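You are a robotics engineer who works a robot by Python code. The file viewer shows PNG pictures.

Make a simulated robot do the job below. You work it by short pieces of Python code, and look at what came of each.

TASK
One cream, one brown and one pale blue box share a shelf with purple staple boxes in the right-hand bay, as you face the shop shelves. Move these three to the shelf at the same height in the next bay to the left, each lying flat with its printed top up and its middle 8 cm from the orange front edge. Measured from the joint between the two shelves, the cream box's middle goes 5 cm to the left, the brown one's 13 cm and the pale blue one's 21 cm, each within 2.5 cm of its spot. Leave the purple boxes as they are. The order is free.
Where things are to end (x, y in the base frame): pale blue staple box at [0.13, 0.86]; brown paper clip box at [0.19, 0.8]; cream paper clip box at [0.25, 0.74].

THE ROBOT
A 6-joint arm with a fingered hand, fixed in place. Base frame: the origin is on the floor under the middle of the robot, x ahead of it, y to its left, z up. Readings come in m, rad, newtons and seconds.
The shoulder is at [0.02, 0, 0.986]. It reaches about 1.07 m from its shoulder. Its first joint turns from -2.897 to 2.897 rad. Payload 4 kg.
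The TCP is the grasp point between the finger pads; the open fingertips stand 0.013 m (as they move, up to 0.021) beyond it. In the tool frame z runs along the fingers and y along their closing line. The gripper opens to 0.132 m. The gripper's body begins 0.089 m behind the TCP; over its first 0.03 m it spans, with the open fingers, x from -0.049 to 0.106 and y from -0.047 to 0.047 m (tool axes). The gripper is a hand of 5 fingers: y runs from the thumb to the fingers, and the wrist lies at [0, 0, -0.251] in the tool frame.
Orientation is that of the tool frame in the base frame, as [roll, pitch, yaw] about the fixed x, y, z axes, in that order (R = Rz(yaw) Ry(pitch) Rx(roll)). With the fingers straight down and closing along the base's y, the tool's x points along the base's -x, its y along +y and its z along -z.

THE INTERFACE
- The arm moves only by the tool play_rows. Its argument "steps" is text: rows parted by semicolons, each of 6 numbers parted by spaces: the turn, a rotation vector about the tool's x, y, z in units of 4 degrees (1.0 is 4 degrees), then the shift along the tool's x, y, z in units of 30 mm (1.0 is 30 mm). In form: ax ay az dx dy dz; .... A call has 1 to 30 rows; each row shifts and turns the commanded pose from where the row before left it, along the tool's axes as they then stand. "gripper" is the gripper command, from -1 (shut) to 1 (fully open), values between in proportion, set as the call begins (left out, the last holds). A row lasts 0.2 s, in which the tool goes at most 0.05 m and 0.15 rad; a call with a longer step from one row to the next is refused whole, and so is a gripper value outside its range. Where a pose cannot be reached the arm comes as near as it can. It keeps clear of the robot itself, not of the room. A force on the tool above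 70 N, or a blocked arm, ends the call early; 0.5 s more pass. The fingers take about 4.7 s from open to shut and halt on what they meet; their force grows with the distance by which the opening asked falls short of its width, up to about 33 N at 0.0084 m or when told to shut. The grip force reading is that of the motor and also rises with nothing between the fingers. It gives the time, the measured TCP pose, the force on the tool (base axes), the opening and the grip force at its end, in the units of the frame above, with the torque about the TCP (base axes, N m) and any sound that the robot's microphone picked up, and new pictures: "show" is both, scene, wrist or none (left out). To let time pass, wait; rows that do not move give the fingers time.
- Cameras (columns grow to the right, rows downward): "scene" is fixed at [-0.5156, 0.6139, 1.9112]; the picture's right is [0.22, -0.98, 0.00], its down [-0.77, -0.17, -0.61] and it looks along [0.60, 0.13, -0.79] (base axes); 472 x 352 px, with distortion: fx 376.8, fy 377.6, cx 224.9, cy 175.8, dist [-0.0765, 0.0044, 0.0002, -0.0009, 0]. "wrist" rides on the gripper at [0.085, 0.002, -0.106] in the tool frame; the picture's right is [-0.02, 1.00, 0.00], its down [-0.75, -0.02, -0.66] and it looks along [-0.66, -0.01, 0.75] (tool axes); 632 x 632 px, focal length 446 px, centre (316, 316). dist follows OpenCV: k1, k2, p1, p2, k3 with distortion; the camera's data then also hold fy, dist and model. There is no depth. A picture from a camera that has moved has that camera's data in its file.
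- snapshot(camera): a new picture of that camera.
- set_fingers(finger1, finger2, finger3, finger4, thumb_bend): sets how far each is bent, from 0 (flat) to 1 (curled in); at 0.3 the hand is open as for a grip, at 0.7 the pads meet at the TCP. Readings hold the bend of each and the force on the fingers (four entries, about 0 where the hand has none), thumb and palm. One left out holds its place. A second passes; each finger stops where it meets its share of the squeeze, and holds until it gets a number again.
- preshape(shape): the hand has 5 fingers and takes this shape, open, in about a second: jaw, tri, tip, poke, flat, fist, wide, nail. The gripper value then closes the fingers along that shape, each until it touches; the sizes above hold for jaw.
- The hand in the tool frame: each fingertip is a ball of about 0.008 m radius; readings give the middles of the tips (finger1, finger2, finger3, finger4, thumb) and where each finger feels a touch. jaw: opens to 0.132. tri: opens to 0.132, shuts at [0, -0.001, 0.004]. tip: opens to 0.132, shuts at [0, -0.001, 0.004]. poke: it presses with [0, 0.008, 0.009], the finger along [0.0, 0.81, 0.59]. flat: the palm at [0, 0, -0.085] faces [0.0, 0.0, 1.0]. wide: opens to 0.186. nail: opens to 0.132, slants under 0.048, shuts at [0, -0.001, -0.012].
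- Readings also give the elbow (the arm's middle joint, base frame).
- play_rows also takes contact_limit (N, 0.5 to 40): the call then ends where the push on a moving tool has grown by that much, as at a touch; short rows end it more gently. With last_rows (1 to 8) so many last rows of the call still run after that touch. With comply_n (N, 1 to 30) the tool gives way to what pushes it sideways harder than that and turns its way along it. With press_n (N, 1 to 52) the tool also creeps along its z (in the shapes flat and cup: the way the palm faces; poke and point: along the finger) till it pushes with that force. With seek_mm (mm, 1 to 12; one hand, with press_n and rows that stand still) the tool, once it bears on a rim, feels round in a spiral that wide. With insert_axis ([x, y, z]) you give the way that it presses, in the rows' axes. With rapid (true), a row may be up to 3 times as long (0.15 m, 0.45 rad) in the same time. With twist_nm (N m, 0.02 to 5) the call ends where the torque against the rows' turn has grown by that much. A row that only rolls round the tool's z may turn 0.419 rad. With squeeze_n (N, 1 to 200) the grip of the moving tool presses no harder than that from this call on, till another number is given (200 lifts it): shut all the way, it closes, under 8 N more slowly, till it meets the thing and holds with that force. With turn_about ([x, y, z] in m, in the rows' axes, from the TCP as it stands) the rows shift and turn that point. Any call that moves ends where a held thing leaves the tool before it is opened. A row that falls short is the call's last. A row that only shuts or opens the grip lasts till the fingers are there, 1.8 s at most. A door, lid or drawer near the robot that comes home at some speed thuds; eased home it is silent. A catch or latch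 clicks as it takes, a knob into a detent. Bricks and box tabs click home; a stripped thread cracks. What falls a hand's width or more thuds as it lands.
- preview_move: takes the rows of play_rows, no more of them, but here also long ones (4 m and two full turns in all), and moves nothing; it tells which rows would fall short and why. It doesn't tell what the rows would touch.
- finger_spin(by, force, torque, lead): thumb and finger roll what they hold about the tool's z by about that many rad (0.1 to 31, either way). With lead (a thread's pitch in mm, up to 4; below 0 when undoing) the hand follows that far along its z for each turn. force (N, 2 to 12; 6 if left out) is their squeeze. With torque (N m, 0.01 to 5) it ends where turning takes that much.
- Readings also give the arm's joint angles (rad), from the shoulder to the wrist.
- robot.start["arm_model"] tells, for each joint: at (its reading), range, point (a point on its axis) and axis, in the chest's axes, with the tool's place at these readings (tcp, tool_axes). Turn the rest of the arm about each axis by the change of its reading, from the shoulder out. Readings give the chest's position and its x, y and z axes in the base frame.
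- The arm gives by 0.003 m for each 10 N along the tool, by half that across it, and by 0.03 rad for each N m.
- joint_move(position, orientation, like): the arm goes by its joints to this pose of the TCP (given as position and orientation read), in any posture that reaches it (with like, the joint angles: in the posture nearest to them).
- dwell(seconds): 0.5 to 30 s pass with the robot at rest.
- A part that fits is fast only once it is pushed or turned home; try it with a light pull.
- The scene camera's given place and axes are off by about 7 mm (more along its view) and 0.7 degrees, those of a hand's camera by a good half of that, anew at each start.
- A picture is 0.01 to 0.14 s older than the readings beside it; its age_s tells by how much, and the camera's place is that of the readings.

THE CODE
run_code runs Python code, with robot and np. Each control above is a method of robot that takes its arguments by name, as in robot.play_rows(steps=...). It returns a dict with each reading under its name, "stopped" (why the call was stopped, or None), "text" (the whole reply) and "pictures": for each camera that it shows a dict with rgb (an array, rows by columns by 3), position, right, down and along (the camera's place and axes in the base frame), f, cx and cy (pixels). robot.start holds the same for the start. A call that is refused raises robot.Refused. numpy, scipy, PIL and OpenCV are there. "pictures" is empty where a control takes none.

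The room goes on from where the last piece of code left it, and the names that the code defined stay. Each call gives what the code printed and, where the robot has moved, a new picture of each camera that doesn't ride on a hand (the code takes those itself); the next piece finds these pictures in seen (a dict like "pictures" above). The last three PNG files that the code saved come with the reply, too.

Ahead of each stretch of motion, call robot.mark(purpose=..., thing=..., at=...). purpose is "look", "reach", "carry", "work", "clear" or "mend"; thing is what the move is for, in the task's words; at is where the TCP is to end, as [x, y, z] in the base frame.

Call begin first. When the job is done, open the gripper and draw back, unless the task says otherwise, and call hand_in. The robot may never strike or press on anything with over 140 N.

Request:
begin()

```text
The code runs in /workdir/runs/start0.
clock: 0.0
position: [0.3849, 0.3035, 1.2314]
orientation: [-3.141, -0.001, 3.141]
wrist_force: [-0.5, 0.3, -0.2]
moment: [0.03, 0.0, 0.0]
finger_gap: 0.1317
finger_force: 0.0
shape: jaw
bend: [0.3, 0.3, 0.3, 0.3, 0.3]
finger forces: [0.0, 0.0, 0.0, 0.0, 0.0, 0.0]
fingertips: [[0.0353, 0.0746, 0.0048], [0.0117, 0.074, 0.0047], [-0.013, 0.0744, 0.0041], [-0.0344, 0.0737, 0.0048], [-0.0004, -0.0761, 0.0035]]
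joint angles: [-0.695, 0.176, 0.0, 1.349, -0.002, 1.616, -0.874]
elbow: [0.1118, 0.072, 1.4258]
chest position: [0.0004, 0.0005, 0.9852]
chest axes: [[1.0, 0.0, 0.0], [0.0, 1.0, 0.0], [0.0, 0.0, 1.0]]
at 0 s; pictures: scene
```

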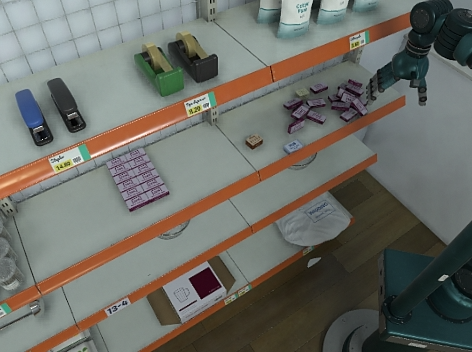

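```python
from PIL import Image
import json
s=robot.start
for k,v in s.items():
    if k not in('pictures','text'): print(k,v)
r=robot.snapshot(camera='scene')
print(r.keys())
p=r['pictures']['scene']
print({k:v for k,v in p.items() if k!='rgb'})
S0=p
im=Image.fromarray(p['rgb']); im.resize((1416,1056),Image.BICUBIC).save('s.png')
im.crop((220,50,400,190)).resize((1260,980),Image.BICUBIC).save('s2.png')
w=robot.snapshot(camera='wrist')['pictures']['wrist'];W0=w
print({k:v for k,v in w.items() if k!='rgb'})
Image.fromarray(w['rgb']).save('w.png')
```

```text
stopped None
clock 0.0
position [0.3849, 0.3035, 1.2314]
orientation [-3.141, -0.001, 3.141]
wrist_force [-0.5, 0.3, -0.2]
moment [0.03, 0.0, 0.0]
finger_gap 0.1317
finger_force 0.0
shape jaw
bend [0.3, 0.3, 0.3, 0.3, 0.3]
finger forces [0.0, 0.0, 0.0, 0.0, 0.0, 0.0]
fingertips [[0.0353, 0.0746, 0.0048], [0.0117, 0.074, 0.0047], [-0.013, 0.0744, 0.0041], [-0.0344, 0.0737, 0.0048], [-0.0004, -0.0761, 0.0035]]
joint angles [-0.695, 0.176, 0.0, 1.349, -0.002, 1.616, -0.874]
elbow [0.1118, 0.072, 1.4258]
chest position [0.0004, 0.0005, 0.9852]
chest axes [[1.0, 0.0, 0.0], [0.0, 1.0, 0.0], [0.0, 0.0, 1.0]]
arm_model {'at': [-0.69482, 0.17645, 0.0, 1.34879, -0.00175, 1.61652, -0.87424], 'range': [[-2.86234, 2.86234], [-1.46608, 2.05949], [0.0, 0.0], [0.03491, 2.56563], [-1.46608, 1.46608], [-2.00713, 2.00713], [-3.00197, 3.00197]], 'point': [[0.02, 0.0, -0.1761], [0.02, 0.0, 0.0], [0.0384, 0.0153, 0.1343], [0.1118, 0.0765, 0.4406], [0.3201, 0.2501, 0.4934], [0.3845, 0.304, 0.4972], [0.3845, 0.304, 0.4272]], 'axis': [[0.0, 0.0, -1.0], [-0.6402, 0.7682, 0.0], [0.0, 0.0, 0.0], [-0.6402, 0.7682, 0.0], [0.0351, 0.0292, -0.999], [-0.6415, 0.7671, -0.0001], [0.0001, -0.0001, -1.0]], 'slides': [False, False, False, False, False, False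, False], 'tcp': [0.3845, 0.3039, 0.2459], 'tool_axes': [[-1.0, 0.0, -0.0001], [0.0, 1.0, -0.0001], [0.0001, -0.0001, -1.0]]}
dict_keys(['stopped', 'text', 'taken', 'pictures'])
{'position': array([-0.5156,  0.6139,  1.9112]), 'right': array([ 0.2174, -0.9761,  0.    ]), 'down': array([-0.7718, -0.1719, -0.6122]), 'along': array([ 0.5975,  0.1331, -0.7907]), 'f': 376.8, 'cx': 224.9, 'cy': 175.8, 'fy': 377.6, 'dist': array([-0.0765,  0.0044,  0.0002, -0.0009,  0.    ]), 'model': 'radial', 'age_s': 0.068}
{'position': array([0.299 , 0.3053, 1.337 ]), 'right': array([0.0204, 0.9998, 0.0013]), 'down': array([ 0.752 , -0.0163,  0.659 ]), 'along': array([ 0.6588, -0.0124, -0.7522]), 'f': 446.0, 'cx': 316.0, 'cy': 316.0, 'age_s': 0.034}
at 0 s; pictures: s.png, s2.png, w.png
```

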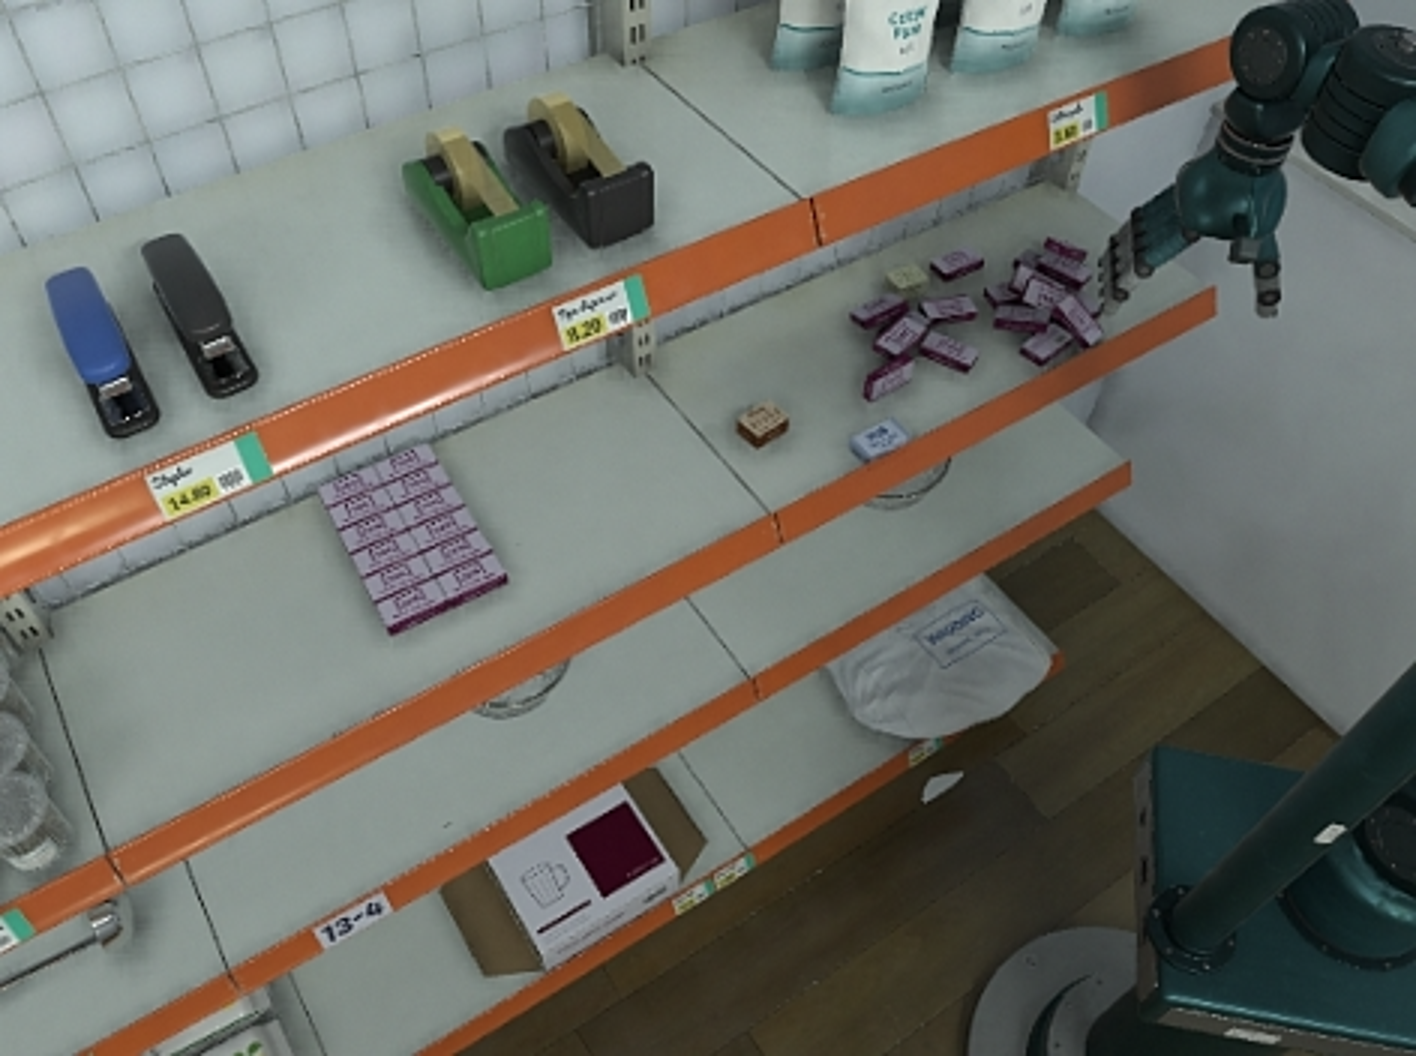

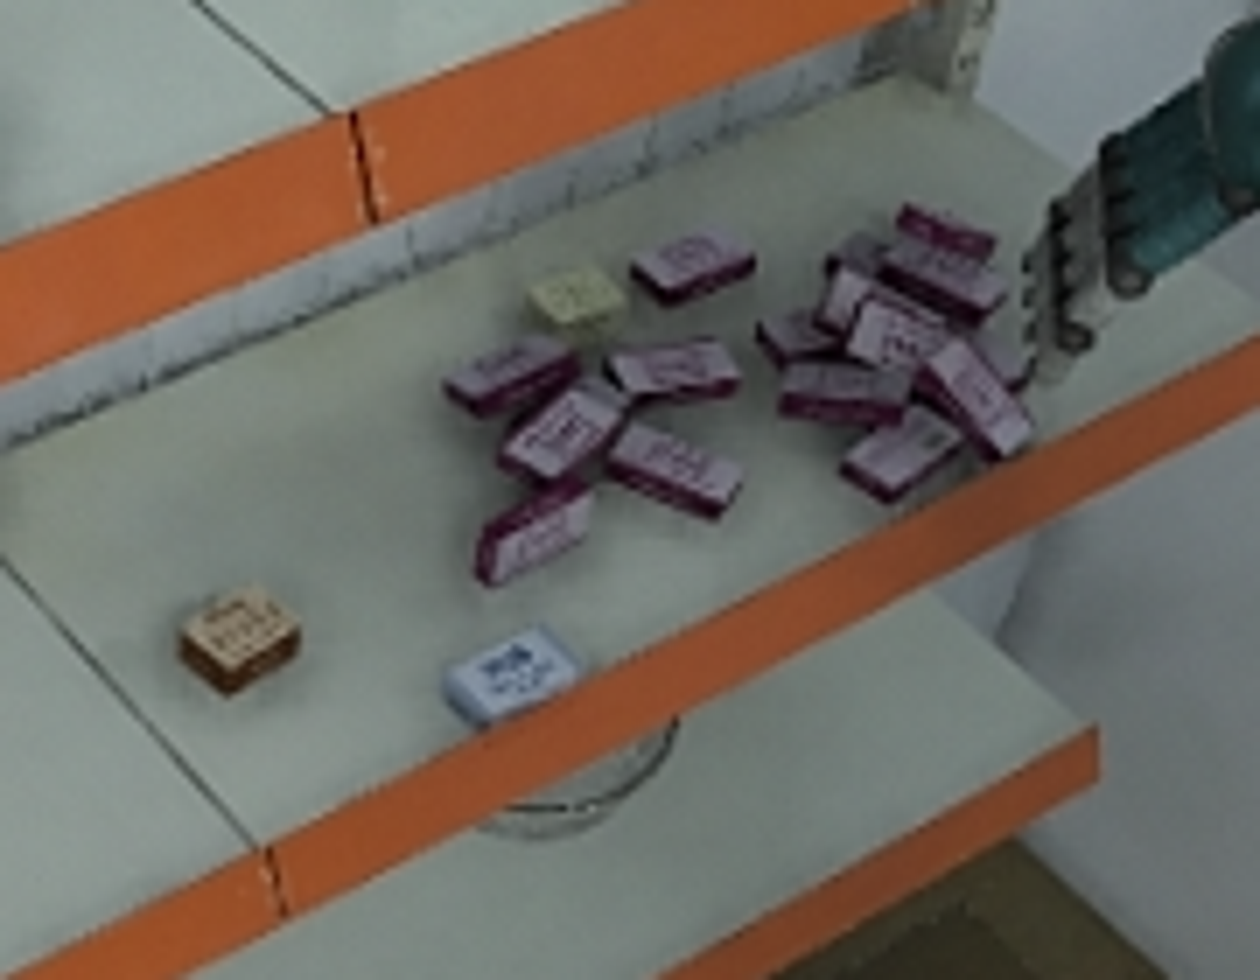

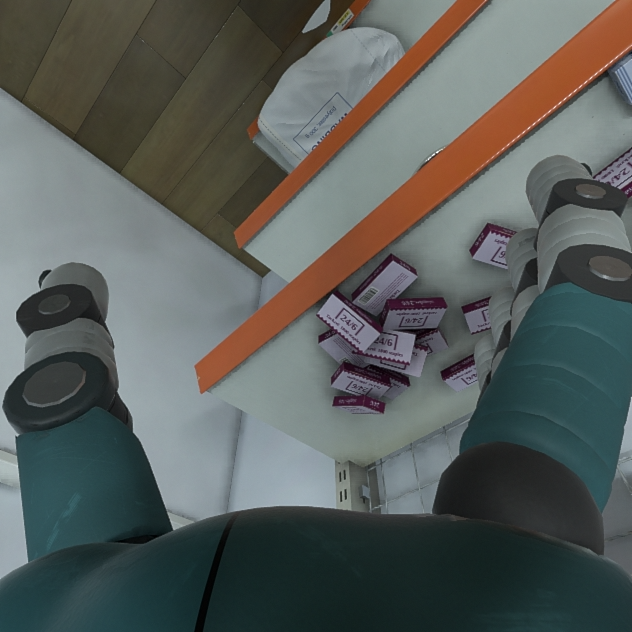

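```python
import cv2
from scipy.spatial.transform import Rotation as Rot
def ray(c,u,v):
    if 'dist' in c and c['dist'] is not None:
        K=np.array([[c['f'],0,c['cx']],[0,c.get('fy',c['f']),c['cy']],[0,0,1.]])
        x,y=cv2.undistortPoints(np.array([[[u,v]]],float),K,np.array(c['dist'],float))[0,0]
    else: x,y=(u-c['cx'])/c['f'],(v-c['cy'])/c['f']
    d=x*np.array(c['right'])+y*np.array(c['down'])+np.array(c['along'])
    return np.array(c['position']),d/np.linalg.norm(d)
def proj(c,P):
    P=np.atleast_2d(P)-np.array(c['position'])
    z=P@c['along'];x=P@c['right']/z;y=P@c['down']/z
    if 'dist' in c:
        k1,k2,p1,p2,k3=c['dist'];r2=x*x+y*y;f=1+k1*r2+k2*r2*r2
        x,y=x*f+2*p1*x*y+p2*(r2+2*x*x),y*f+p1*(r2+2*y*y)+2*p2*x*y
    return np.c_[c['cx']+c['f']*x,c['cy']+c.get('fy',c['f'])*y]
def onz(c,u,v,z):
    o,d=ray(c,u,v);return o+d*(z-o[2])/d[2]
def tri(*obs):
    A=np.zeros((3,3));b=np.zeros(3);rs=[ray(*o) for o in obs]
    for o,d in rs:
        M=np.eye(3)-np.outer(d,d);A+=M;b+=M@o
    P=np.linalg.solve(A,b)
    return P,[np.linalg.norm(np.cross(P-o,d)) for o,d in rs]
def crop(c,box,k,name,grid=10,pts=None):
    from PIL import ImageDraw
    im=Image.fromarray(c['rgb']).crop(box).resize(((box[2]-box[0])*k,(box[3]-box[1])*k),Image.BICUBIC)
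    d=ImageDraw.Draw(im)
    if grid:
        for u in range(-(-box[0]//grid)*grid,box[2],grid):
            X=(u-box[0]+.5)*k;d.line([X,0,X,8],fill='yellow');d.text((X+2,8),str(u),fill='yellow')
        for v in range(-(-box[1]//grid)*grid,box[3],grid):
            Y=(v-box[1]+.5)*k;d.line([0,Y,8,Y],fill='yellow');d.text((10,Y-5),str(v),fill='yellow')
    if pts is not None:
        for u,v in pts:
            X=(u-box[0]+.5)*k;Y=(v-box[1]+.5)*k;d.ellipse([X-2,Y-2,X+2,Y+2],fill='red')
    im.save(name)
np.set_printoptions(precision=4,suppress=True)
crop(S0,(340,40,420,180),8,'a.png')
crop(W0,(180,200,460,520),4,'b.png',20)
print(tri((S0,404.5,95),(W0,199.5,393)))
print(tri((S0,404.5,105),(W0,195,366)))
print(tri((S0,376.5,153),(W0,238,249)))
print(tri((S0,376.5,161),(W0,234,232)))
```

```text
(array([0.9904, 0.074 , 0.7756]), [np.float64(0.011958141367174666), np.float64(0.011958141367174668)])
(array([0.8423, 0.1075, 0.8374]), [np.float64(0.011959827487764666), np.float64(0.011959827487764758)])
(array([0.7995, 0.146 , 0.5569]), [np.float64(0.010661108272910018), np.float64(0.010661108272910119)])
(array([0.7776, 0.1366, 0.5254]), [np.float64(0.010658967343522213), np.float64(0.010658967343522195)])
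at 0 s; pictures: a.png, b.png
```

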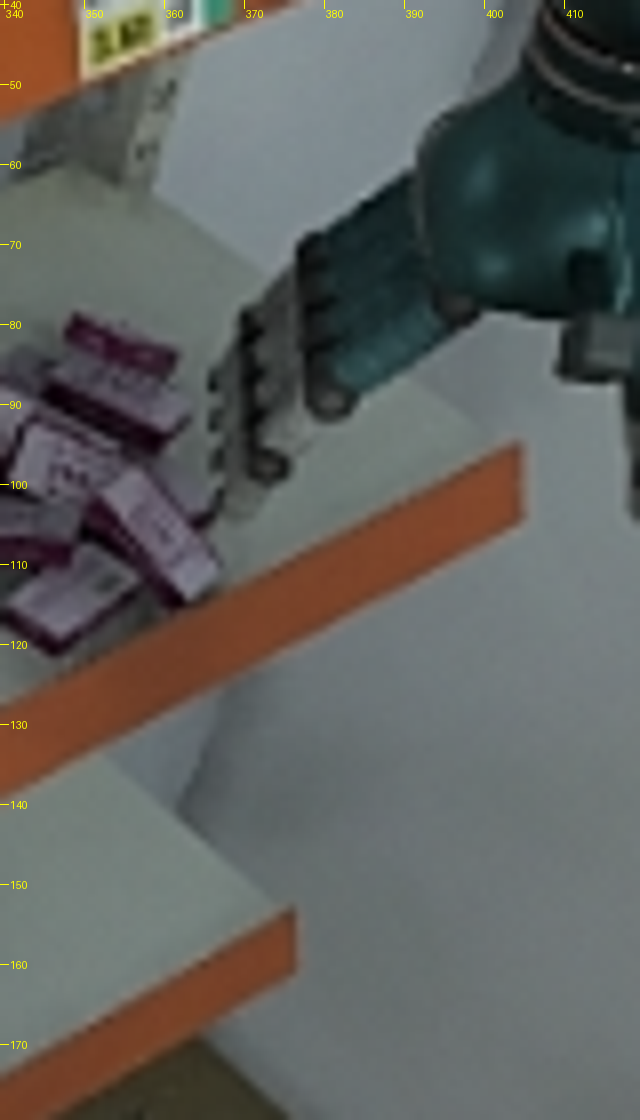

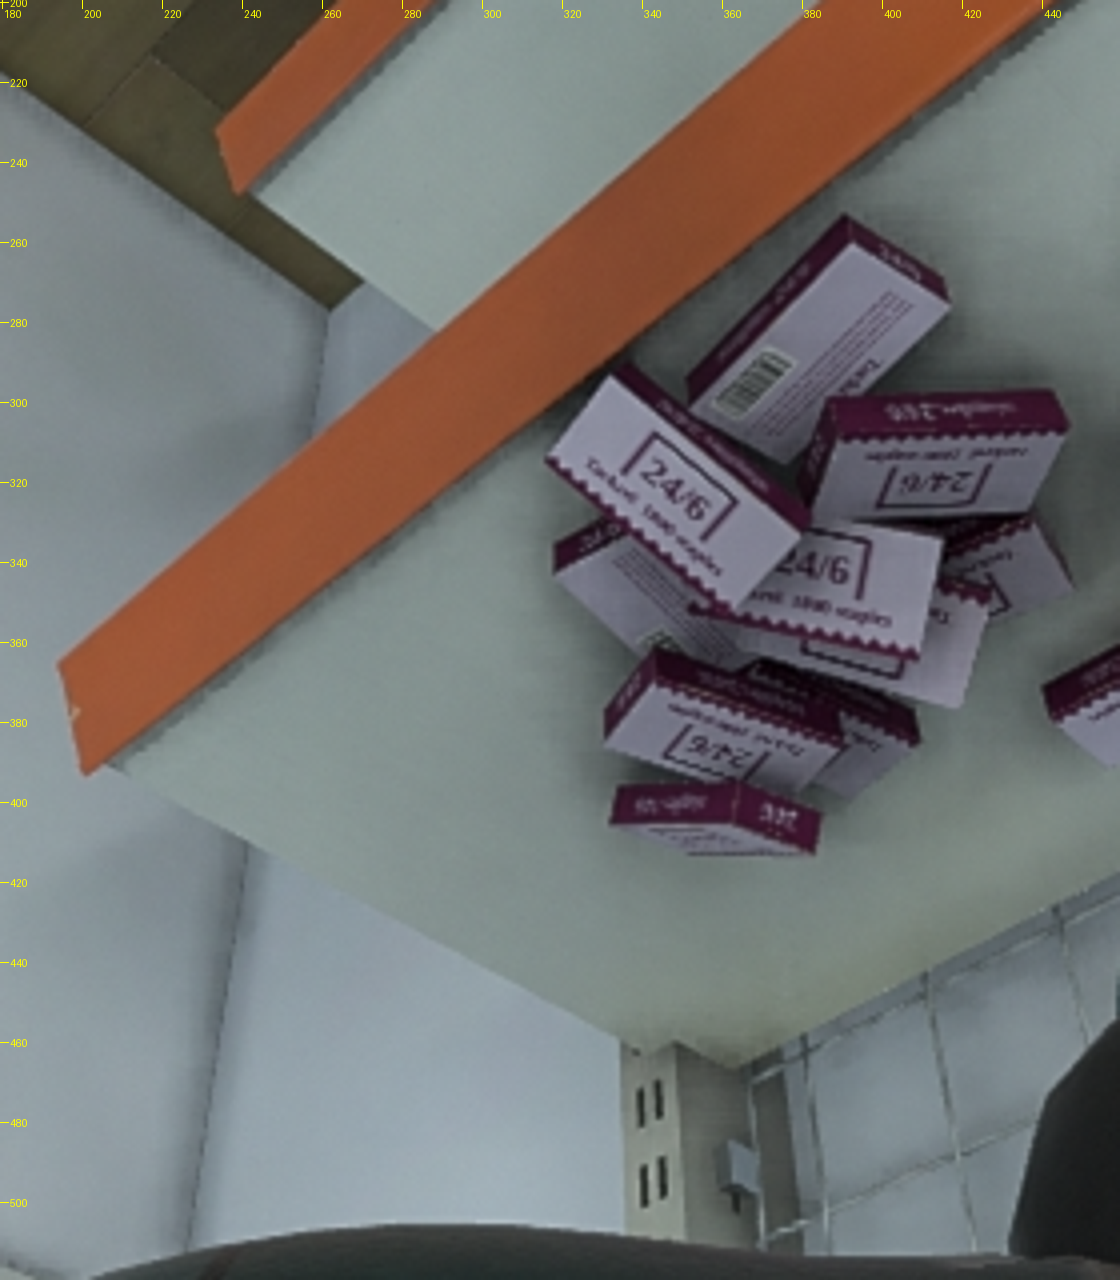

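```python
for z in (0.8,0.85,0.9,0.95,1.0,1.05):
    a=onz(S0,258,170.6,z);b=onz(S0,404.3,94.7,z);c=onz(S0,36,284,z)
    wa=onz(W0,201,393,z);wb=onz(W0,440,200,z);wc=onz(W0,631,46,z)
    j=onz(S0,217,125,z)
    print(z,a,b,c,np.degrees(np.arctan2(*(a-b)[1::-1])),np.degrees(np.arctan2(*(c-a)[1::-1])),np.linalg.norm(a-b),np.linalg.norm(a-c),'j',j,np.degrees(np.arctan2(*(j-a)[1::-1])),np.linalg.norm(j-a))
    print('   ',wa,wb,wc,np.degrees(np.arctan2(*(wb-wa)[1::-1])))
crop(S0,(230,75,330,185),10,'a.png')
crop(W0,(432,0,632,260),5,'b.png',20)
```

```text
0.8 [0.3754 0.6844 0.8   ] [0.9629 0.0977 0.8   ] [-0.2192  1.2828  0.8   ] 135.04033827364736 134.81753003472454 0.8303037503911292 0.8435424436098956 j [0.5779 0.8912 0.8   ] 45.602373560812076 0.28939783762810867
    [0.9576 0.0758 0.8   ] [0.5717 0.4622 0.8   ] [0.4008 0.6338 0.8   ] 134.95493719487945
0.85 [0.3353 0.6813 0.85  ] [0.8964 0.121  0.85  ] [-0.2325  1.2527  0.85  ] 135.04033827364736 134.81753003472454 0.7929430704779213 0.8055860701573265 j [0.5287 0.8787 0.85  ] 45.602373560812055 0.2763759766837193
    [0.8963 0.0972 0.85  ] [0.5463 0.4476 0.85  ] [0.3913 0.6032 0.85  ] 134.95493719487945
0.9 [0.2952 0.6781 0.9   ] [0.8299 0.1442 0.9   ] [-0.2458  1.2226  0.9   ] 135.04033827364736 134.81753003472454 0.7555823905647138 0.7676296967047574 j [0.4795 0.8662 0.9   ] 45.60237356081209 0.2633541157393299
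    [0.8349 0.1185 0.9   ] [0.5209 0.433  0.9   ] [0.3818 0.5726 0.9   ] 134.95493719487948
0.95 [0.2551 0.6749 0.95  ] [0.7633 0.1674 0.95  ] [-0.2592  1.1925  0.95  ] 135.04033827364736 134.81753003472454 0.7182217106515061 0.7296733232521884 j [0.4303 0.8538 0.95  ] 45.60237356081207 0.2503322547949406
    [0.7736 0.1399 0.95  ] [0.4955 0.4184 0.95  ] [0.3723 0.542  0.95  ] 134.95493719487945
1.0 [0.215  0.6717 1.    ] [0.6968 0.1906 1.    ] [-0.2725  1.1624  1.    ] 135.04033827364736 134.81753003472454 0.6808610307382982 0.6917169497996192 j [0.3811 0.8413 1.    ] 45.60237356081206 0.2373103938505513
    [0.7123 0.1613 1.    ] [0.4702 0.4038 1.    ] [0.3629 0.5114 1.    ] 134.95493719487945
1.05 [0.1749 0.6686 1.05  ] [0.6303 0.2139 1.05  ] [-0.2859  1.1323  1.05  ] 135.04033827364736 134.81753003472454 0.6435003508250905 0.6537605763470501 j [0.3319 0.8288 1.05  ] 45.60237356081206 0.22428853290616202
    [0.651  0.1826 1.05  ] [0.4448 0.3892 1.05  ] [0.3534 0.4809 1.05  ] 134.95493719487948
at 0 s; pictures: a.png, b.png
```

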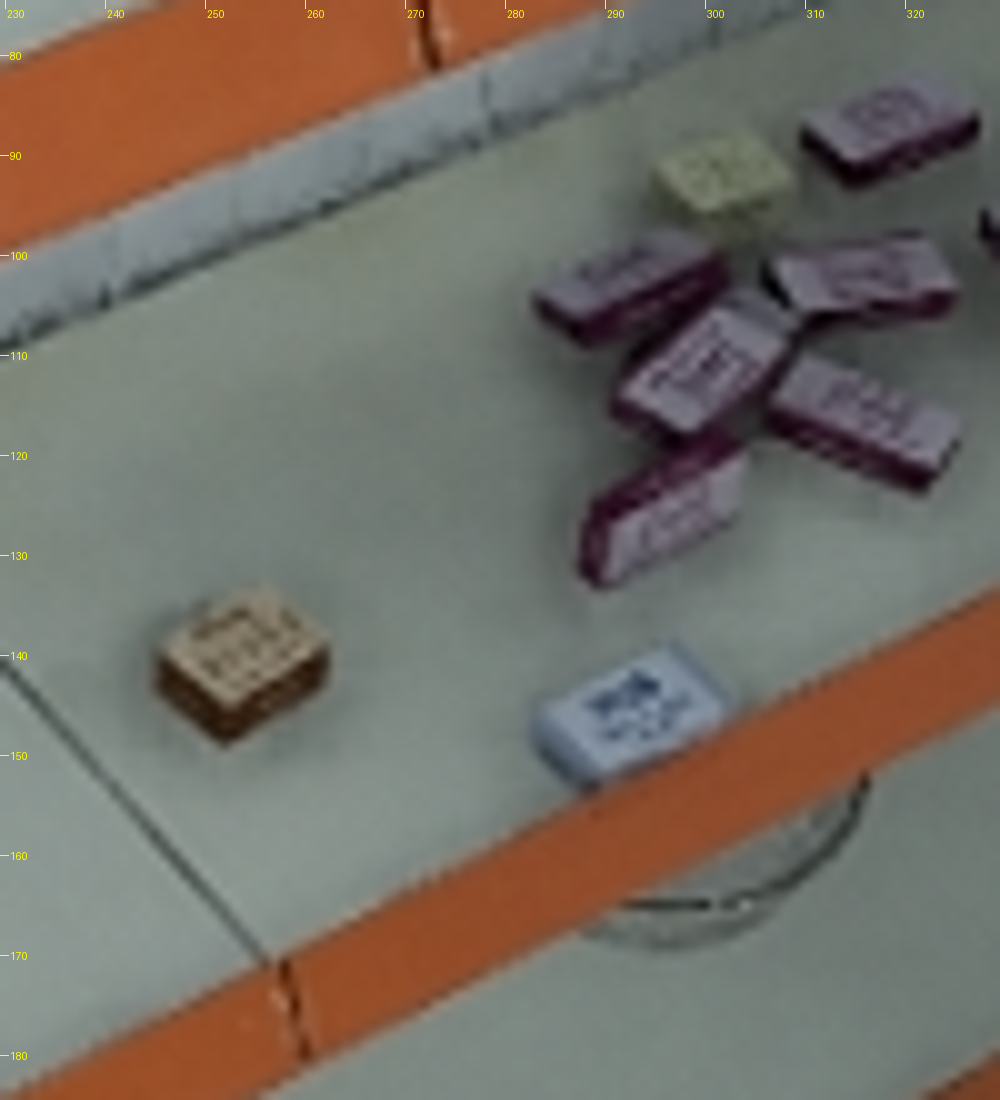

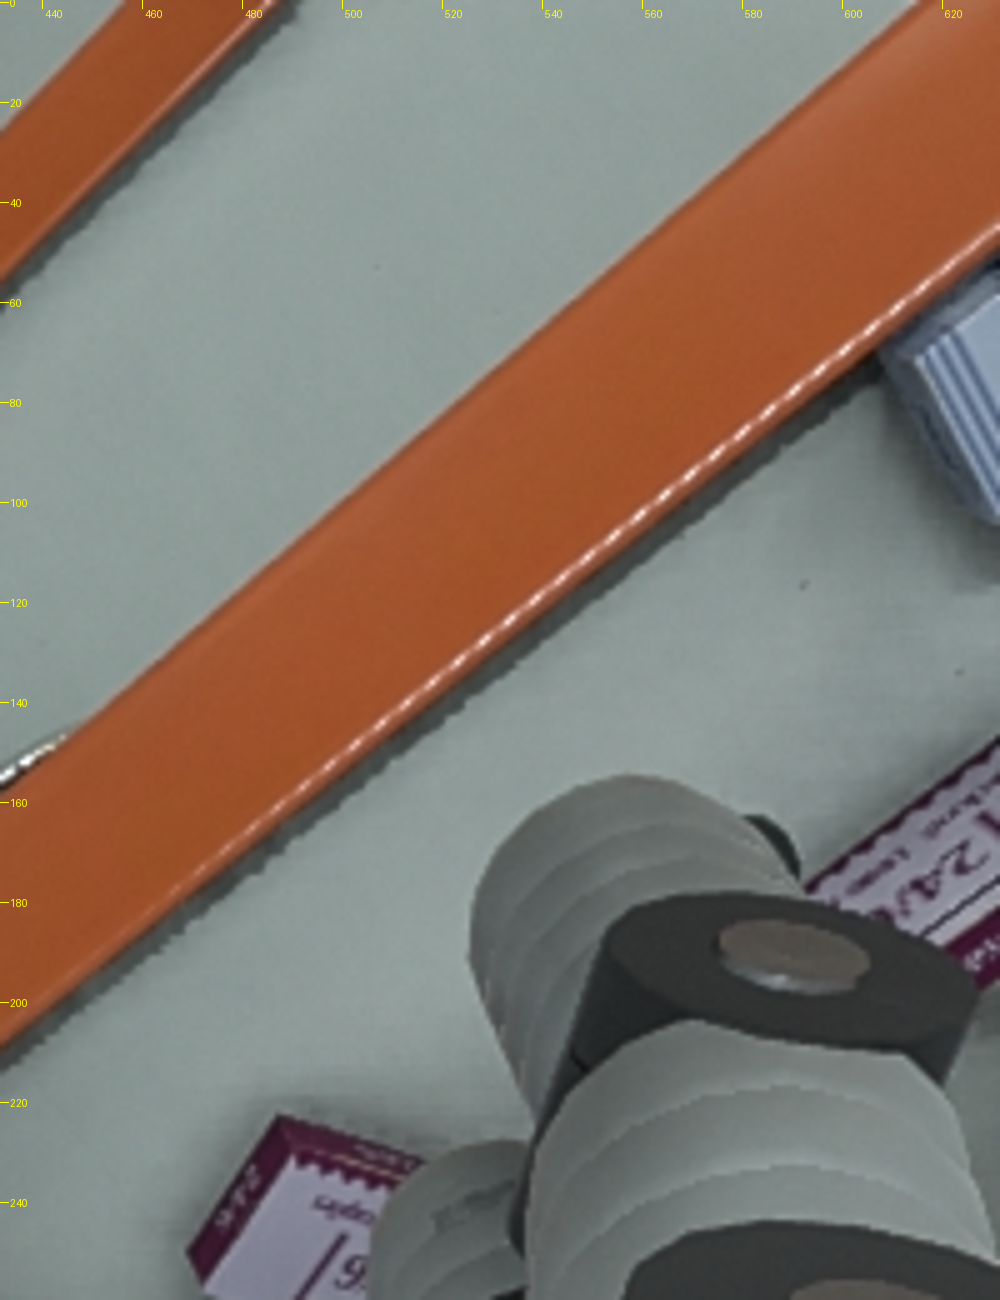

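```python
U=np.array([1,1,0])/2**.5;L=np.array([-1,1,0])/2**.5;Z=np.array([0,0,1.])
B=np.c_[U,L,Z]
sh=lambda P:np.asarray(P)@B
bs=lambda q:np.asarray(q)@B.T
def onplane(c,u,v,n,d0):
    o,d=ray(c,u,v);return o+d*(d0-o@n)/(d@n)
lj=0.323
for nm,px in dict(lip_top=(258,170.6),lip_bot=(260,180.3),back=(217,125),up_top=(270.3,66),up_bot=(273,81.5),up_back=(214,22),low_top=(251,226),low_bot=(252.5,233)).items():
    print(nm,sh(onplane(S0,*px,L,lj)))
for nm,pxs in dict(brown=[(245,139.5),(255.5,133.3),(262.3,138.7),(252,145)],blue=[(283.5,145.5),(296.5,139),(302.5,144.6),(289.5,151.5)],cream=[(294.5,92),(303.5,87.6),(309,91.7),(300,96)]).items():
    q=np.array([sh(onz(S0,*p,1.012)) for p in pxs]);print(nm,q.mean(0),'\n',q,np.linalg.norm(q-np.roll(q,1,0),axis=1))
T0=np.array(s['position']);R0=Rot.from_euler('xyz',s['orientation']).as_matrix()
tips=np.array(s['fingertips'])@R0.T+T0
pts=np.r_[tips,[T0+R0@[0,0,-.251]],[T0+R0@[.085,0,-.106]]]
crop(S0,(350,0,472,120),9,'a.png',pts=proj(S0,pts))
crop(W0,(0,100,632,632),2,'b.png',50,pts=proj(W0,tips))
crop(S0,(180,0,300,130),9,'c.png')
```

```text
lip_top [0.627  0.323  1.0001]
lip_bot [0.6122 0.323  0.967 ]
back [0.8684 0.323  0.9953]
up_top [0.6237 0.323  1.3876]
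up_bot [0.6081 0.323  1.3538]
up_back [0.8718 0.323  1.3768]
low_top [0.6316 0.323  0.6557]
low_bot [0.6181 0.323  0.6217]
brown [0.7343 0.2645 1.012 ] 
 [[0.748  0.2896 1.012 ]
 [0.7526 0.2444 1.012 ]
 [0.7207 0.2397 1.012 ]
 [0.7159 0.2842 1.012 ]] [0.0326 0.0455 0.0322 0.0447]
blue [0.6445 0.1721 1.012 ] 
 [[0.6597 0.1994 1.012 ]
 [0.6596 0.1454 1.012 ]
 [0.6298 0.1447 1.012 ]
 [0.629  0.1991 1.012 ]] [0.0307 0.054  0.0298 0.0544]
cream [ 0.8344 -0.0228  1.012 ] 
 [[ 0.8477  0.0008  1.012 ]
 [ 0.8496 -0.0439  1.012 ]
 [ 0.8207 -0.046   1.012 ]
 [ 0.8196 -0.0021  1.012 ]] [0.0283 0.0448 0.029  0.044 ]
at 0 s; pictures: a.png, b.png, c.png
```

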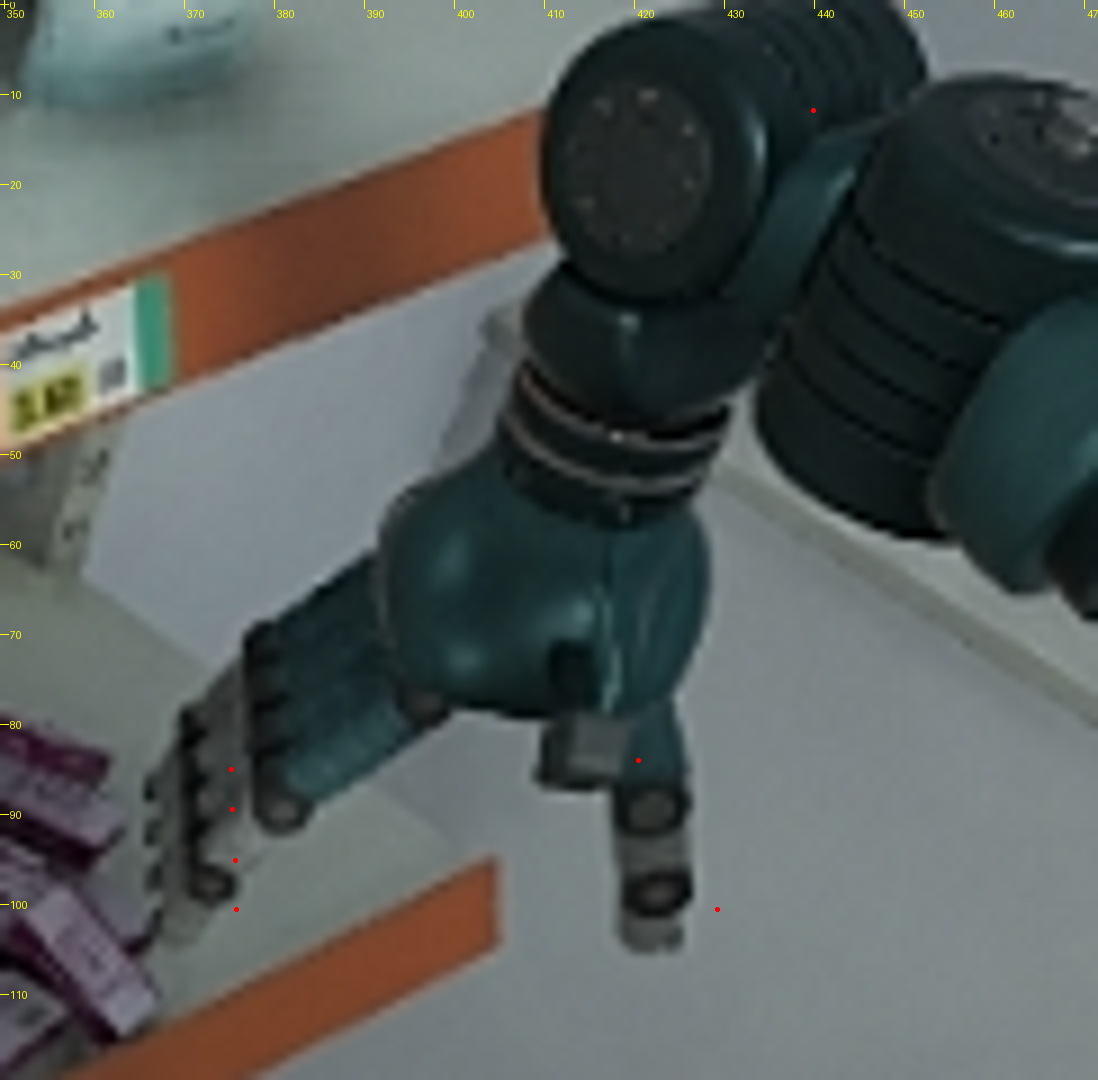

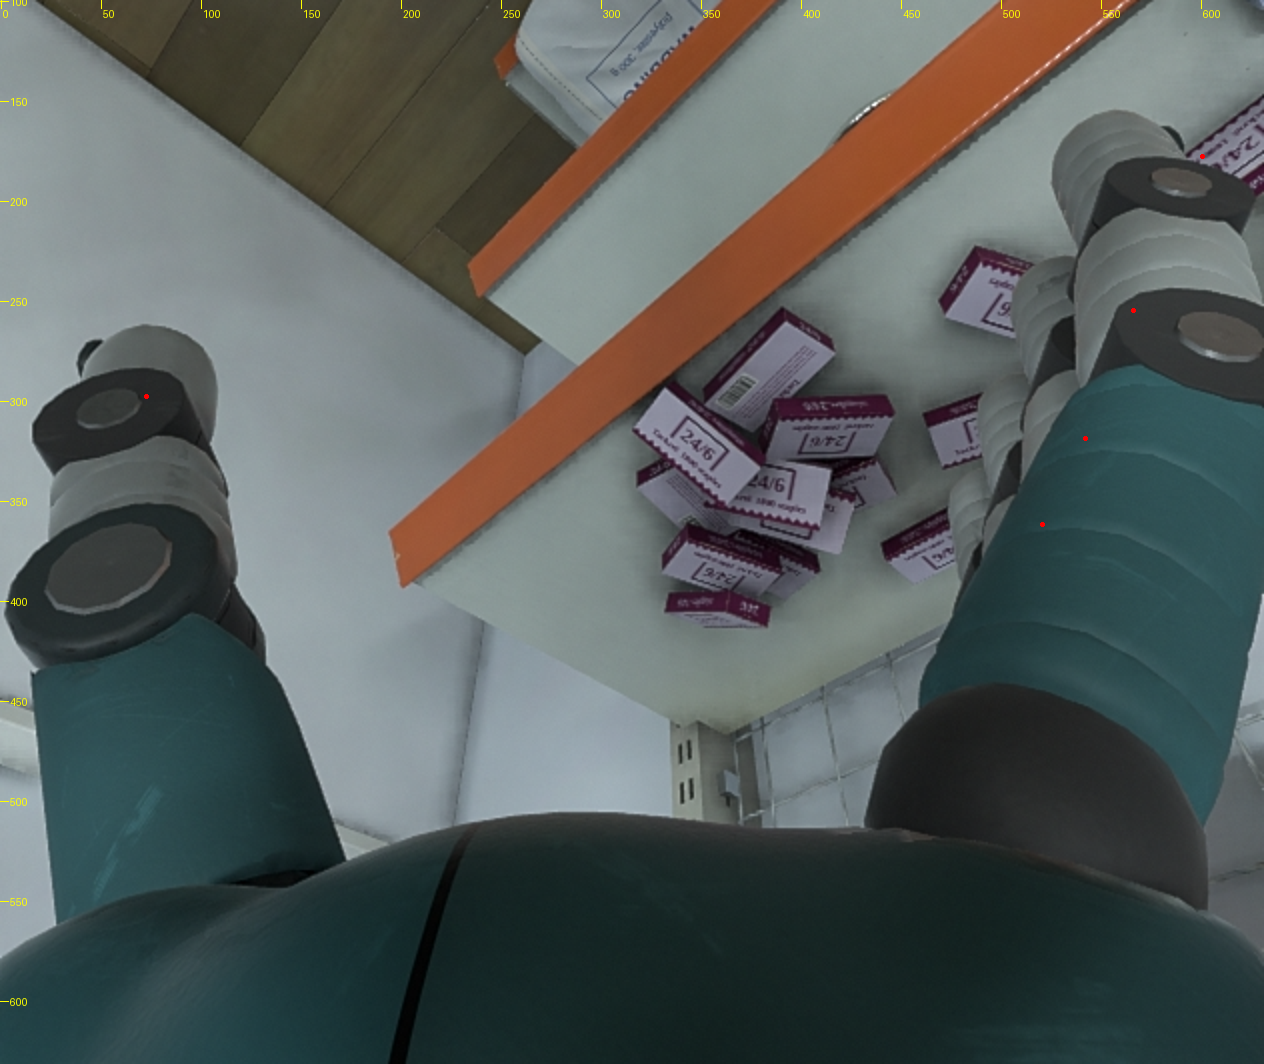

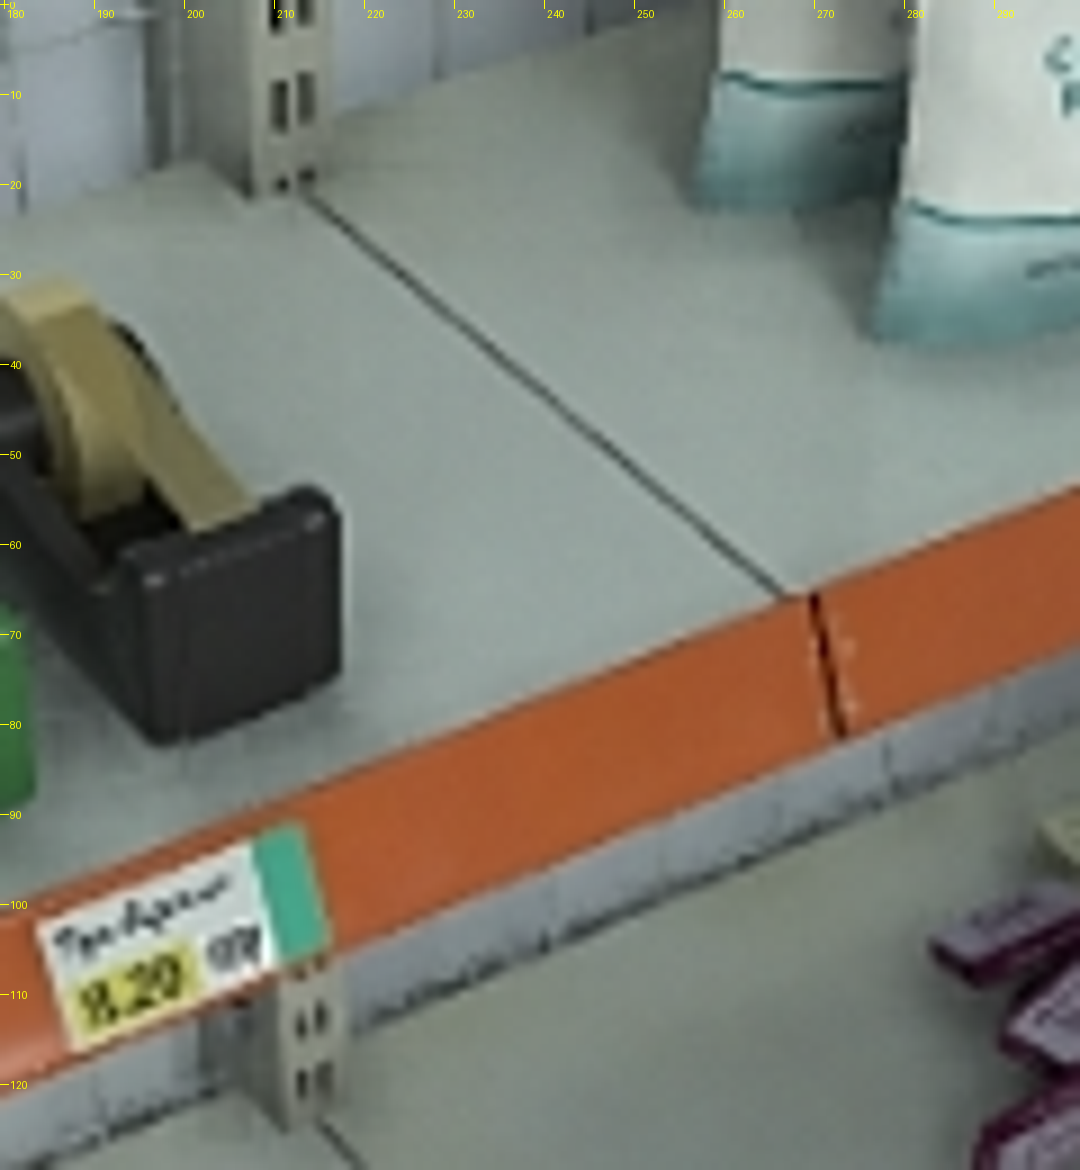

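```python
from scipy.optimize import least_squares
am=s['arm_model'];CH=np.array([0,0,0.9855])
def fk(q):
    R=np.eye(3);t=np.zeros(3);pts=[];axs=[]
    for i in range(7):
        p=np.array(am['point'][i]);a=np.array(am['axis'][i])
        pts.append(R@p+t+CH);axs.append(R@a)
        if np.linalg.norm(a)>0:
            Ri=Rot.from_rotvec(a/np.linalg.norm(a)*(q[i]-am['at'][i])).as_matrix()
            t=t+R@(p-Ri@p);R=R@Ri
    return R@np.array(am['tcp'])+t+CH,R@np.array(am['tool_axes']).T,np.array(pts),np.array(axs)
idx=[0,1,3,4,5,6]
def ik(P,R,q0=None):
    q0=np.array(am['at'] if q0 is None else q0,float)
    def f(x):
        q=np.zeros(7);q[idx]=x;p,r,_,_=fk(q)
        return np.r_[p-P,0.3*Rot.from_matrix(r@R.T).as_rotvec()]
    rg=np.array(am['range'])[idx]
    o=least_squares(f,q0[idx],bounds=(rg[:,0],rg[:,1]))
    q=np.zeros(7);q[idx]=o.x;return q,np.linalg.norm(o.fun)
def ori(tilt,yaw=0,flip=False):
    th=np.radians(tilt);z=np.sin(th)*U-np.cos(th)*Z;y=-L if flip else L
    return Rot.from_euler('z',yaw,degrees=True).as_matrix()@np.c_[np.cross(y,z),y,z]
def cyl(c,a,r,h0,h1,n=24):
    a=a/np.linalg.norm(a);e1=np.cross(a,[1,0.3,0.2]);e1/=np.linalg.norm(e1);e2=np.cross(a,e1)
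    t=np.linspace(0,2*np.pi,n,endpoint=False)
    return np.concatenate([c+h*a+r*(np.outer(np.cos(t),e1)+np.outer(np.sin(t),e2)) for h in(h0,h1)])
_,_,pts,axs=fk(am['at'])
pp=proj(S0,np.r_[cyl(pts[4],axs[4],.042,-.06,.06),cyl(pts[5],axs[5],.035,-.055,.055),pts[3:7]])+[-7,2]
crop(S0,(380,0,472,100),11,'a.png',pts=pp)
for nm,P in dict(cream=(.83,-.045,1.003),blue=(.64,.15,1.003),brown=(.73,.243,1.003),t1=(.7,.351,1.003),t3=(.7,.511,1.003)).items():
    for t in (10,15,20,25,30,40):
        q,e=ik(bs(P),ori(t));_,_,pt,ax=fk(q)
        c=sh(cyl(pt[4],ax[4],.045,-.07,.07))
        print(nm,t,round(e,4),q.round(2),'elbow',sh(pt[3]),'j5',sh(pt[4]),'top',c[c[:,0]>.59][:,2].max().round(3) if (c[:,0]>.59).any() else None)
```

```text
cream 10 0.0009 [-0.76  1.16  0.    0.18  0.09  1.62 -1.69] elbow [ 0.4471 -0.0273  1.1296] j5 [ 0.7039 -0.0351  1.2311] top 1.31
cream 15 0.0 [-0.74  0.95  0.    0.66 -0.04  1.27 -1.58] elbow [ 0.4067 -0.032   1.2178] j5 [ 0.681  -0.0445  1.2487] top 1.32
cream 20 0.0 [-0.74  0.86  0.    0.86 -0.03  1.08 -1.58] elbow [ 0.385  -0.0312  1.2512] j5 [ 0.6609 -0.0439  1.2514] top 1.327
cream 25 0.0 [-0.74  0.8   0.    1.01 -0.03  0.9  -1.59] elbow [ 0.3672 -0.0308  1.2745] j5 [ 0.6421 -0.0438  1.2503] top 1.329
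cream 30 0.0 [-0.74  0.75  0.    1.14 -0.03  0.74 -1.59] elbow [ 0.3522 -0.0306  1.2919] j5 [ 0.6244 -0.0438  1.2465] top 1.327
cream 40 0.0 [-0.73  0.68  0.    1.35 -0.04  0.42 -1.6 ] elbow [ 0.3297 -0.0305  1.315 ] j5 [ 0.5928 -0.0441  1.2322] top 1.309
blue 10 0.0 [-1.07  0.52  0.    1.47  0.09  0.98 -1.36] elbow [0.2658 0.0602 1.3591] j5 [0.521  0.1355 1.2846] top None
blue 15 0.0 [-1.09  0.48  0.    1.55  0.12  0.85 -1.37] elbow [0.2502 0.0593 1.3693] j5 [0.5008 0.1372 1.2831] top None
blue 20 0.0 [-1.1   0.45  0.    1.63  0.14  0.72 -1.37] elbow [0.2359 0.0584 1.3779] j5 [0.4813 0.1388 1.2798] top None
blue 25 0.0 [-1.12  0.42  0.    1.71  0.17  0.59 -1.36] elbow [0.2233 0.0579 1.3849] j5 [0.4628 0.1403 1.2746] top None
blue 30 0.0 [-1.13  0.39  0.    1.79  0.19  0.46 -1.35] elbow [0.2125 0.0577 1.3904] j5 [0.4452 0.142  1.2677] top None
blue 40 0.0 [-1.17  0.36  0.    1.93  0.25  0.19 -1.32] elbow [0.1973 0.0593 1.3972] j5 [0.4137 0.1461 1.2489] top None
brown 10 0.0 [-1.18  0.83  0.    0.89  0.21  1.25 -1.39] elbow [0.349  0.1235 1.2636] j5 [0.6045 0.2286 1.2628] top 1.337
brown 15 0.0 [-1.19  0.77  0.    1.03  0.22  1.09 -1.38] elbow [0.3308 0.1208 1.2854] j5 [0.5842 0.2288 1.264 ] top 1.336
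brown 20 0.0 [-1.2   0.71  0.    1.15  0.24  0.94 -1.37] elbow [0.3145 0.1189 1.3025] j5 [0.5645 0.2295 1.2627] top 1.332
brown 25 0.0 [-1.22  0.67  0.    1.25  0.26  0.8  -1.36] elbow [0.3001 0.1175 1.3161] j5 [0.5457 0.2305 1.259 ] top 1.32
brown 30 0.0 [-1.23  0.64  0.    1.35  0.28  0.66 -1.35] elbow [0.2876 0.1168 1.3268] j5 [0.5278 0.2318 1.2534] top 1.305
brown 40 0.0 [-1.26  0.59  0.    1.52  0.32  0.38 -1.32] elbow [0.2684 0.1176 1.341 ] j5 [0.4954 0.2352 1.2362] top None
t1 10 0.0 [-1.35  0.92  0.    0.7   0.45  1.35 -1.45] elbow [0.341  0.1936 1.2273] j5 [0.573  0.341  1.2542] top 1.324
t1 15 0.0 [-1.36  0.84  0.    0.88  0.37  1.17 -1.36] elbow [0.3214 0.1847 1.2584] j5 [0.5534 0.3347 1.2575] top 1.325
t1 20 0.0 [-1.38  0.79  0.    1.01  0.37  1.02 -1.33] elbow [0.3049 0.1807 1.2786] j5 [0.5337 0.334  1.2567] top 1.317
t1 25 0.0 [-1.39  0.74  0.    1.12  0.39  0.87 -1.31] elbow [0.2903 0.1782 1.2939] j5 [0.5146 0.3344 1.2534] top None
t1 30 0.0 [-1.41  0.71  0.    1.22  0.41  0.73 -1.29] elbow [0.2776 0.1769 1.3056] j5 [0.4963 0.3355 1.2477] top None
t1 40 0.0 [-1.45  0.66  0.    1.39  0.46  0.46 -1.25] elbow [0.2578 0.1776 1.3206] j5 [0.4629 0.3391 1.2303] top None
t3 10 0.0516 [-1.48  1.1   0.    0.36  0.31  1.43 -1.2 ] elbow [0.3396 0.2572 1.1553] j5 [0.5449 0.4283 1.2253] top 1.16
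t3 15 0.0435 [-1.53  1.08  0.    0.43  0.53  1.3  -1.38] elbow [0.3234 0.269  1.1661] j5 [0.5224 0.4512 1.225 ] top None
t3 20 0.034 [-1.56  1.07  0.    0.45  0.66  1.22 -1.47] elbow [0.3132 0.2789 1.1675] j5 [0.5065 0.4684 1.2223] top None
t3 25 0.0238 [-1.59  1.08  0.    0.45  0.75  1.13 -1.54] elbow [0.3051 0.2882 1.1653] j5 [0.4931 0.4836 1.2181] top None
t3 30 0.0133 [-1.62  1.09  0.    0.44  0.83  1.06 -1.58] elbow [0.2982 0.2972 1.1609] j5 [0.4811 0.4977 1.2126] top None
t3 40 0.0 [-1.65  0.99  0.    0.71  0.76  0.78 -1.43] elbow [0.2759 0.2926 1.1995] j5 [0.4552 0.5027 1.2036] top None
at 0 s; pictures: a.png
```

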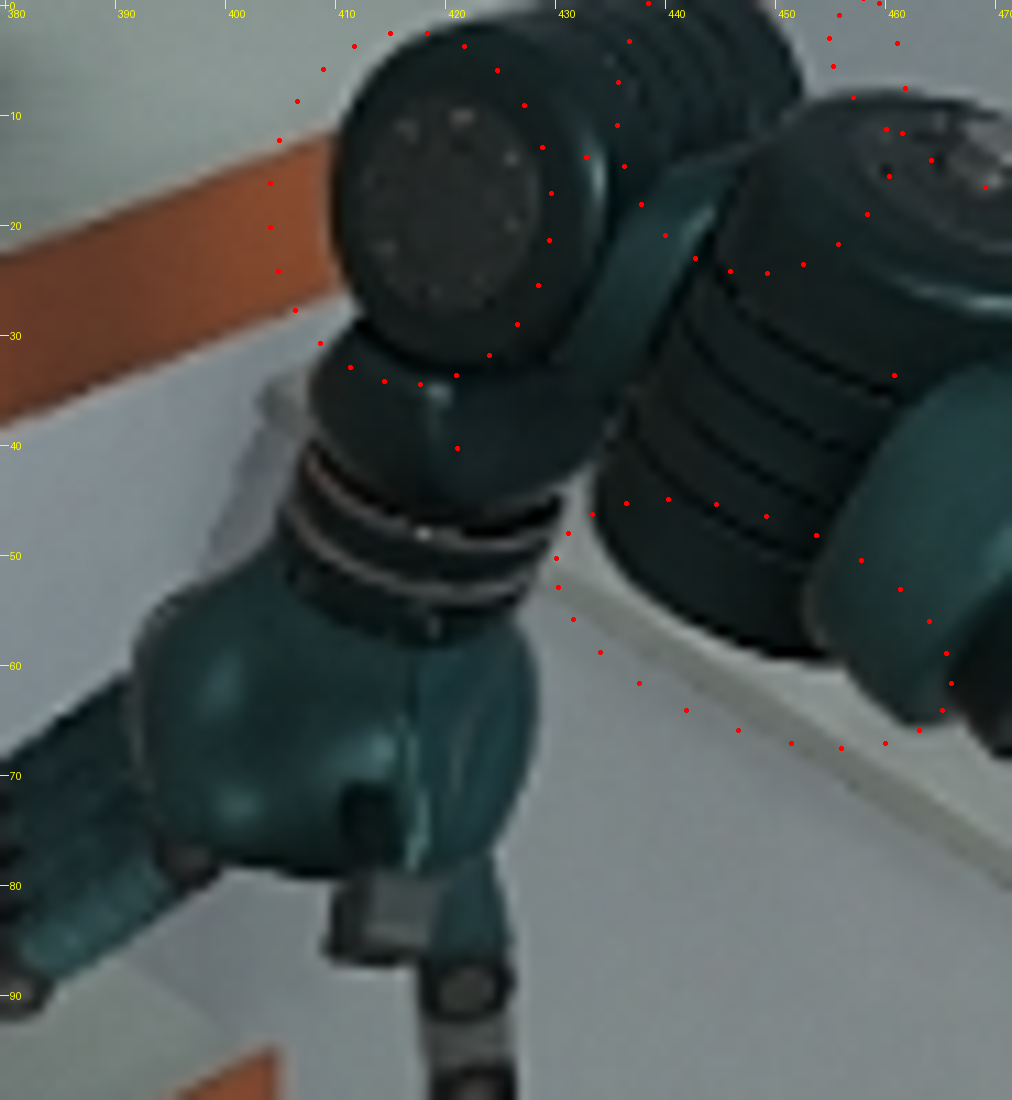

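```python
robot.mark(purpose='reach',thing='pale blue staple box',at=[float(x) for x in bs((.64,.15,1.003))])
r=robot.preshape(shape='tip');print(r['text'])
W1=robot.snapshot(camera='wrist')['pictures']['wrist']
def pose(r): return np.array(r['position']),Rot.from_euler('xyz',r['orientation']).as_matrix()
def tipsw(r):
    T,R=pose(r);return np.array(r['fingertips'])@R.T+T
crop(W1,(0,0,632,632),2,'b.png',50,pts=proj(W1,tipsw(r)))
S1=robot.snapshot(camera='scene')['pictures']['scene']
crop(S1,(330,0,472,120),8,'a.png',pts=proj(S1,tipsw(r)))
R1=r
```

```text
clock: 0.9
position: [0.3849, 0.3035, 1.2314]
orientation: [-3.141, -0.001, 3.141]
wrist_force: [0.2, 0.3, -0.4]
moment: [0.02, 0.0, 0.03]
finger_gap: 0.1318
finger_force: 0.0
shape: tip
bend: [0.04, 0.3, 0.3, 0.04, 0.27]
finger forces: [0.1, 0.0, 0.1, 0.0, 0.0, 0.0]
fingertips: [[0.0354, 0.0986, -0.0106], [0.0117, 0.074, 0.0047], [-0.013, 0.0744, 0.0041], [-0.0356, 0.1007, -0.0105], [-0.0004, -0.0761, 0.0035]]
joint angles: [-0.695, 0.176, 0.0, 1.349, -0.002, 1.616, -0.874]
elbow: [0.1118, 0.072, 1.4258]
chest position: [0.0004, 0.0005, 0.9852]
chest axes: [[1.0, 0.0, 0.0], [0.0, 1.0, 0.0], [0.0, 0.0, 1.0]]
at 1 s; pictures: scene, b.png, a.png
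```

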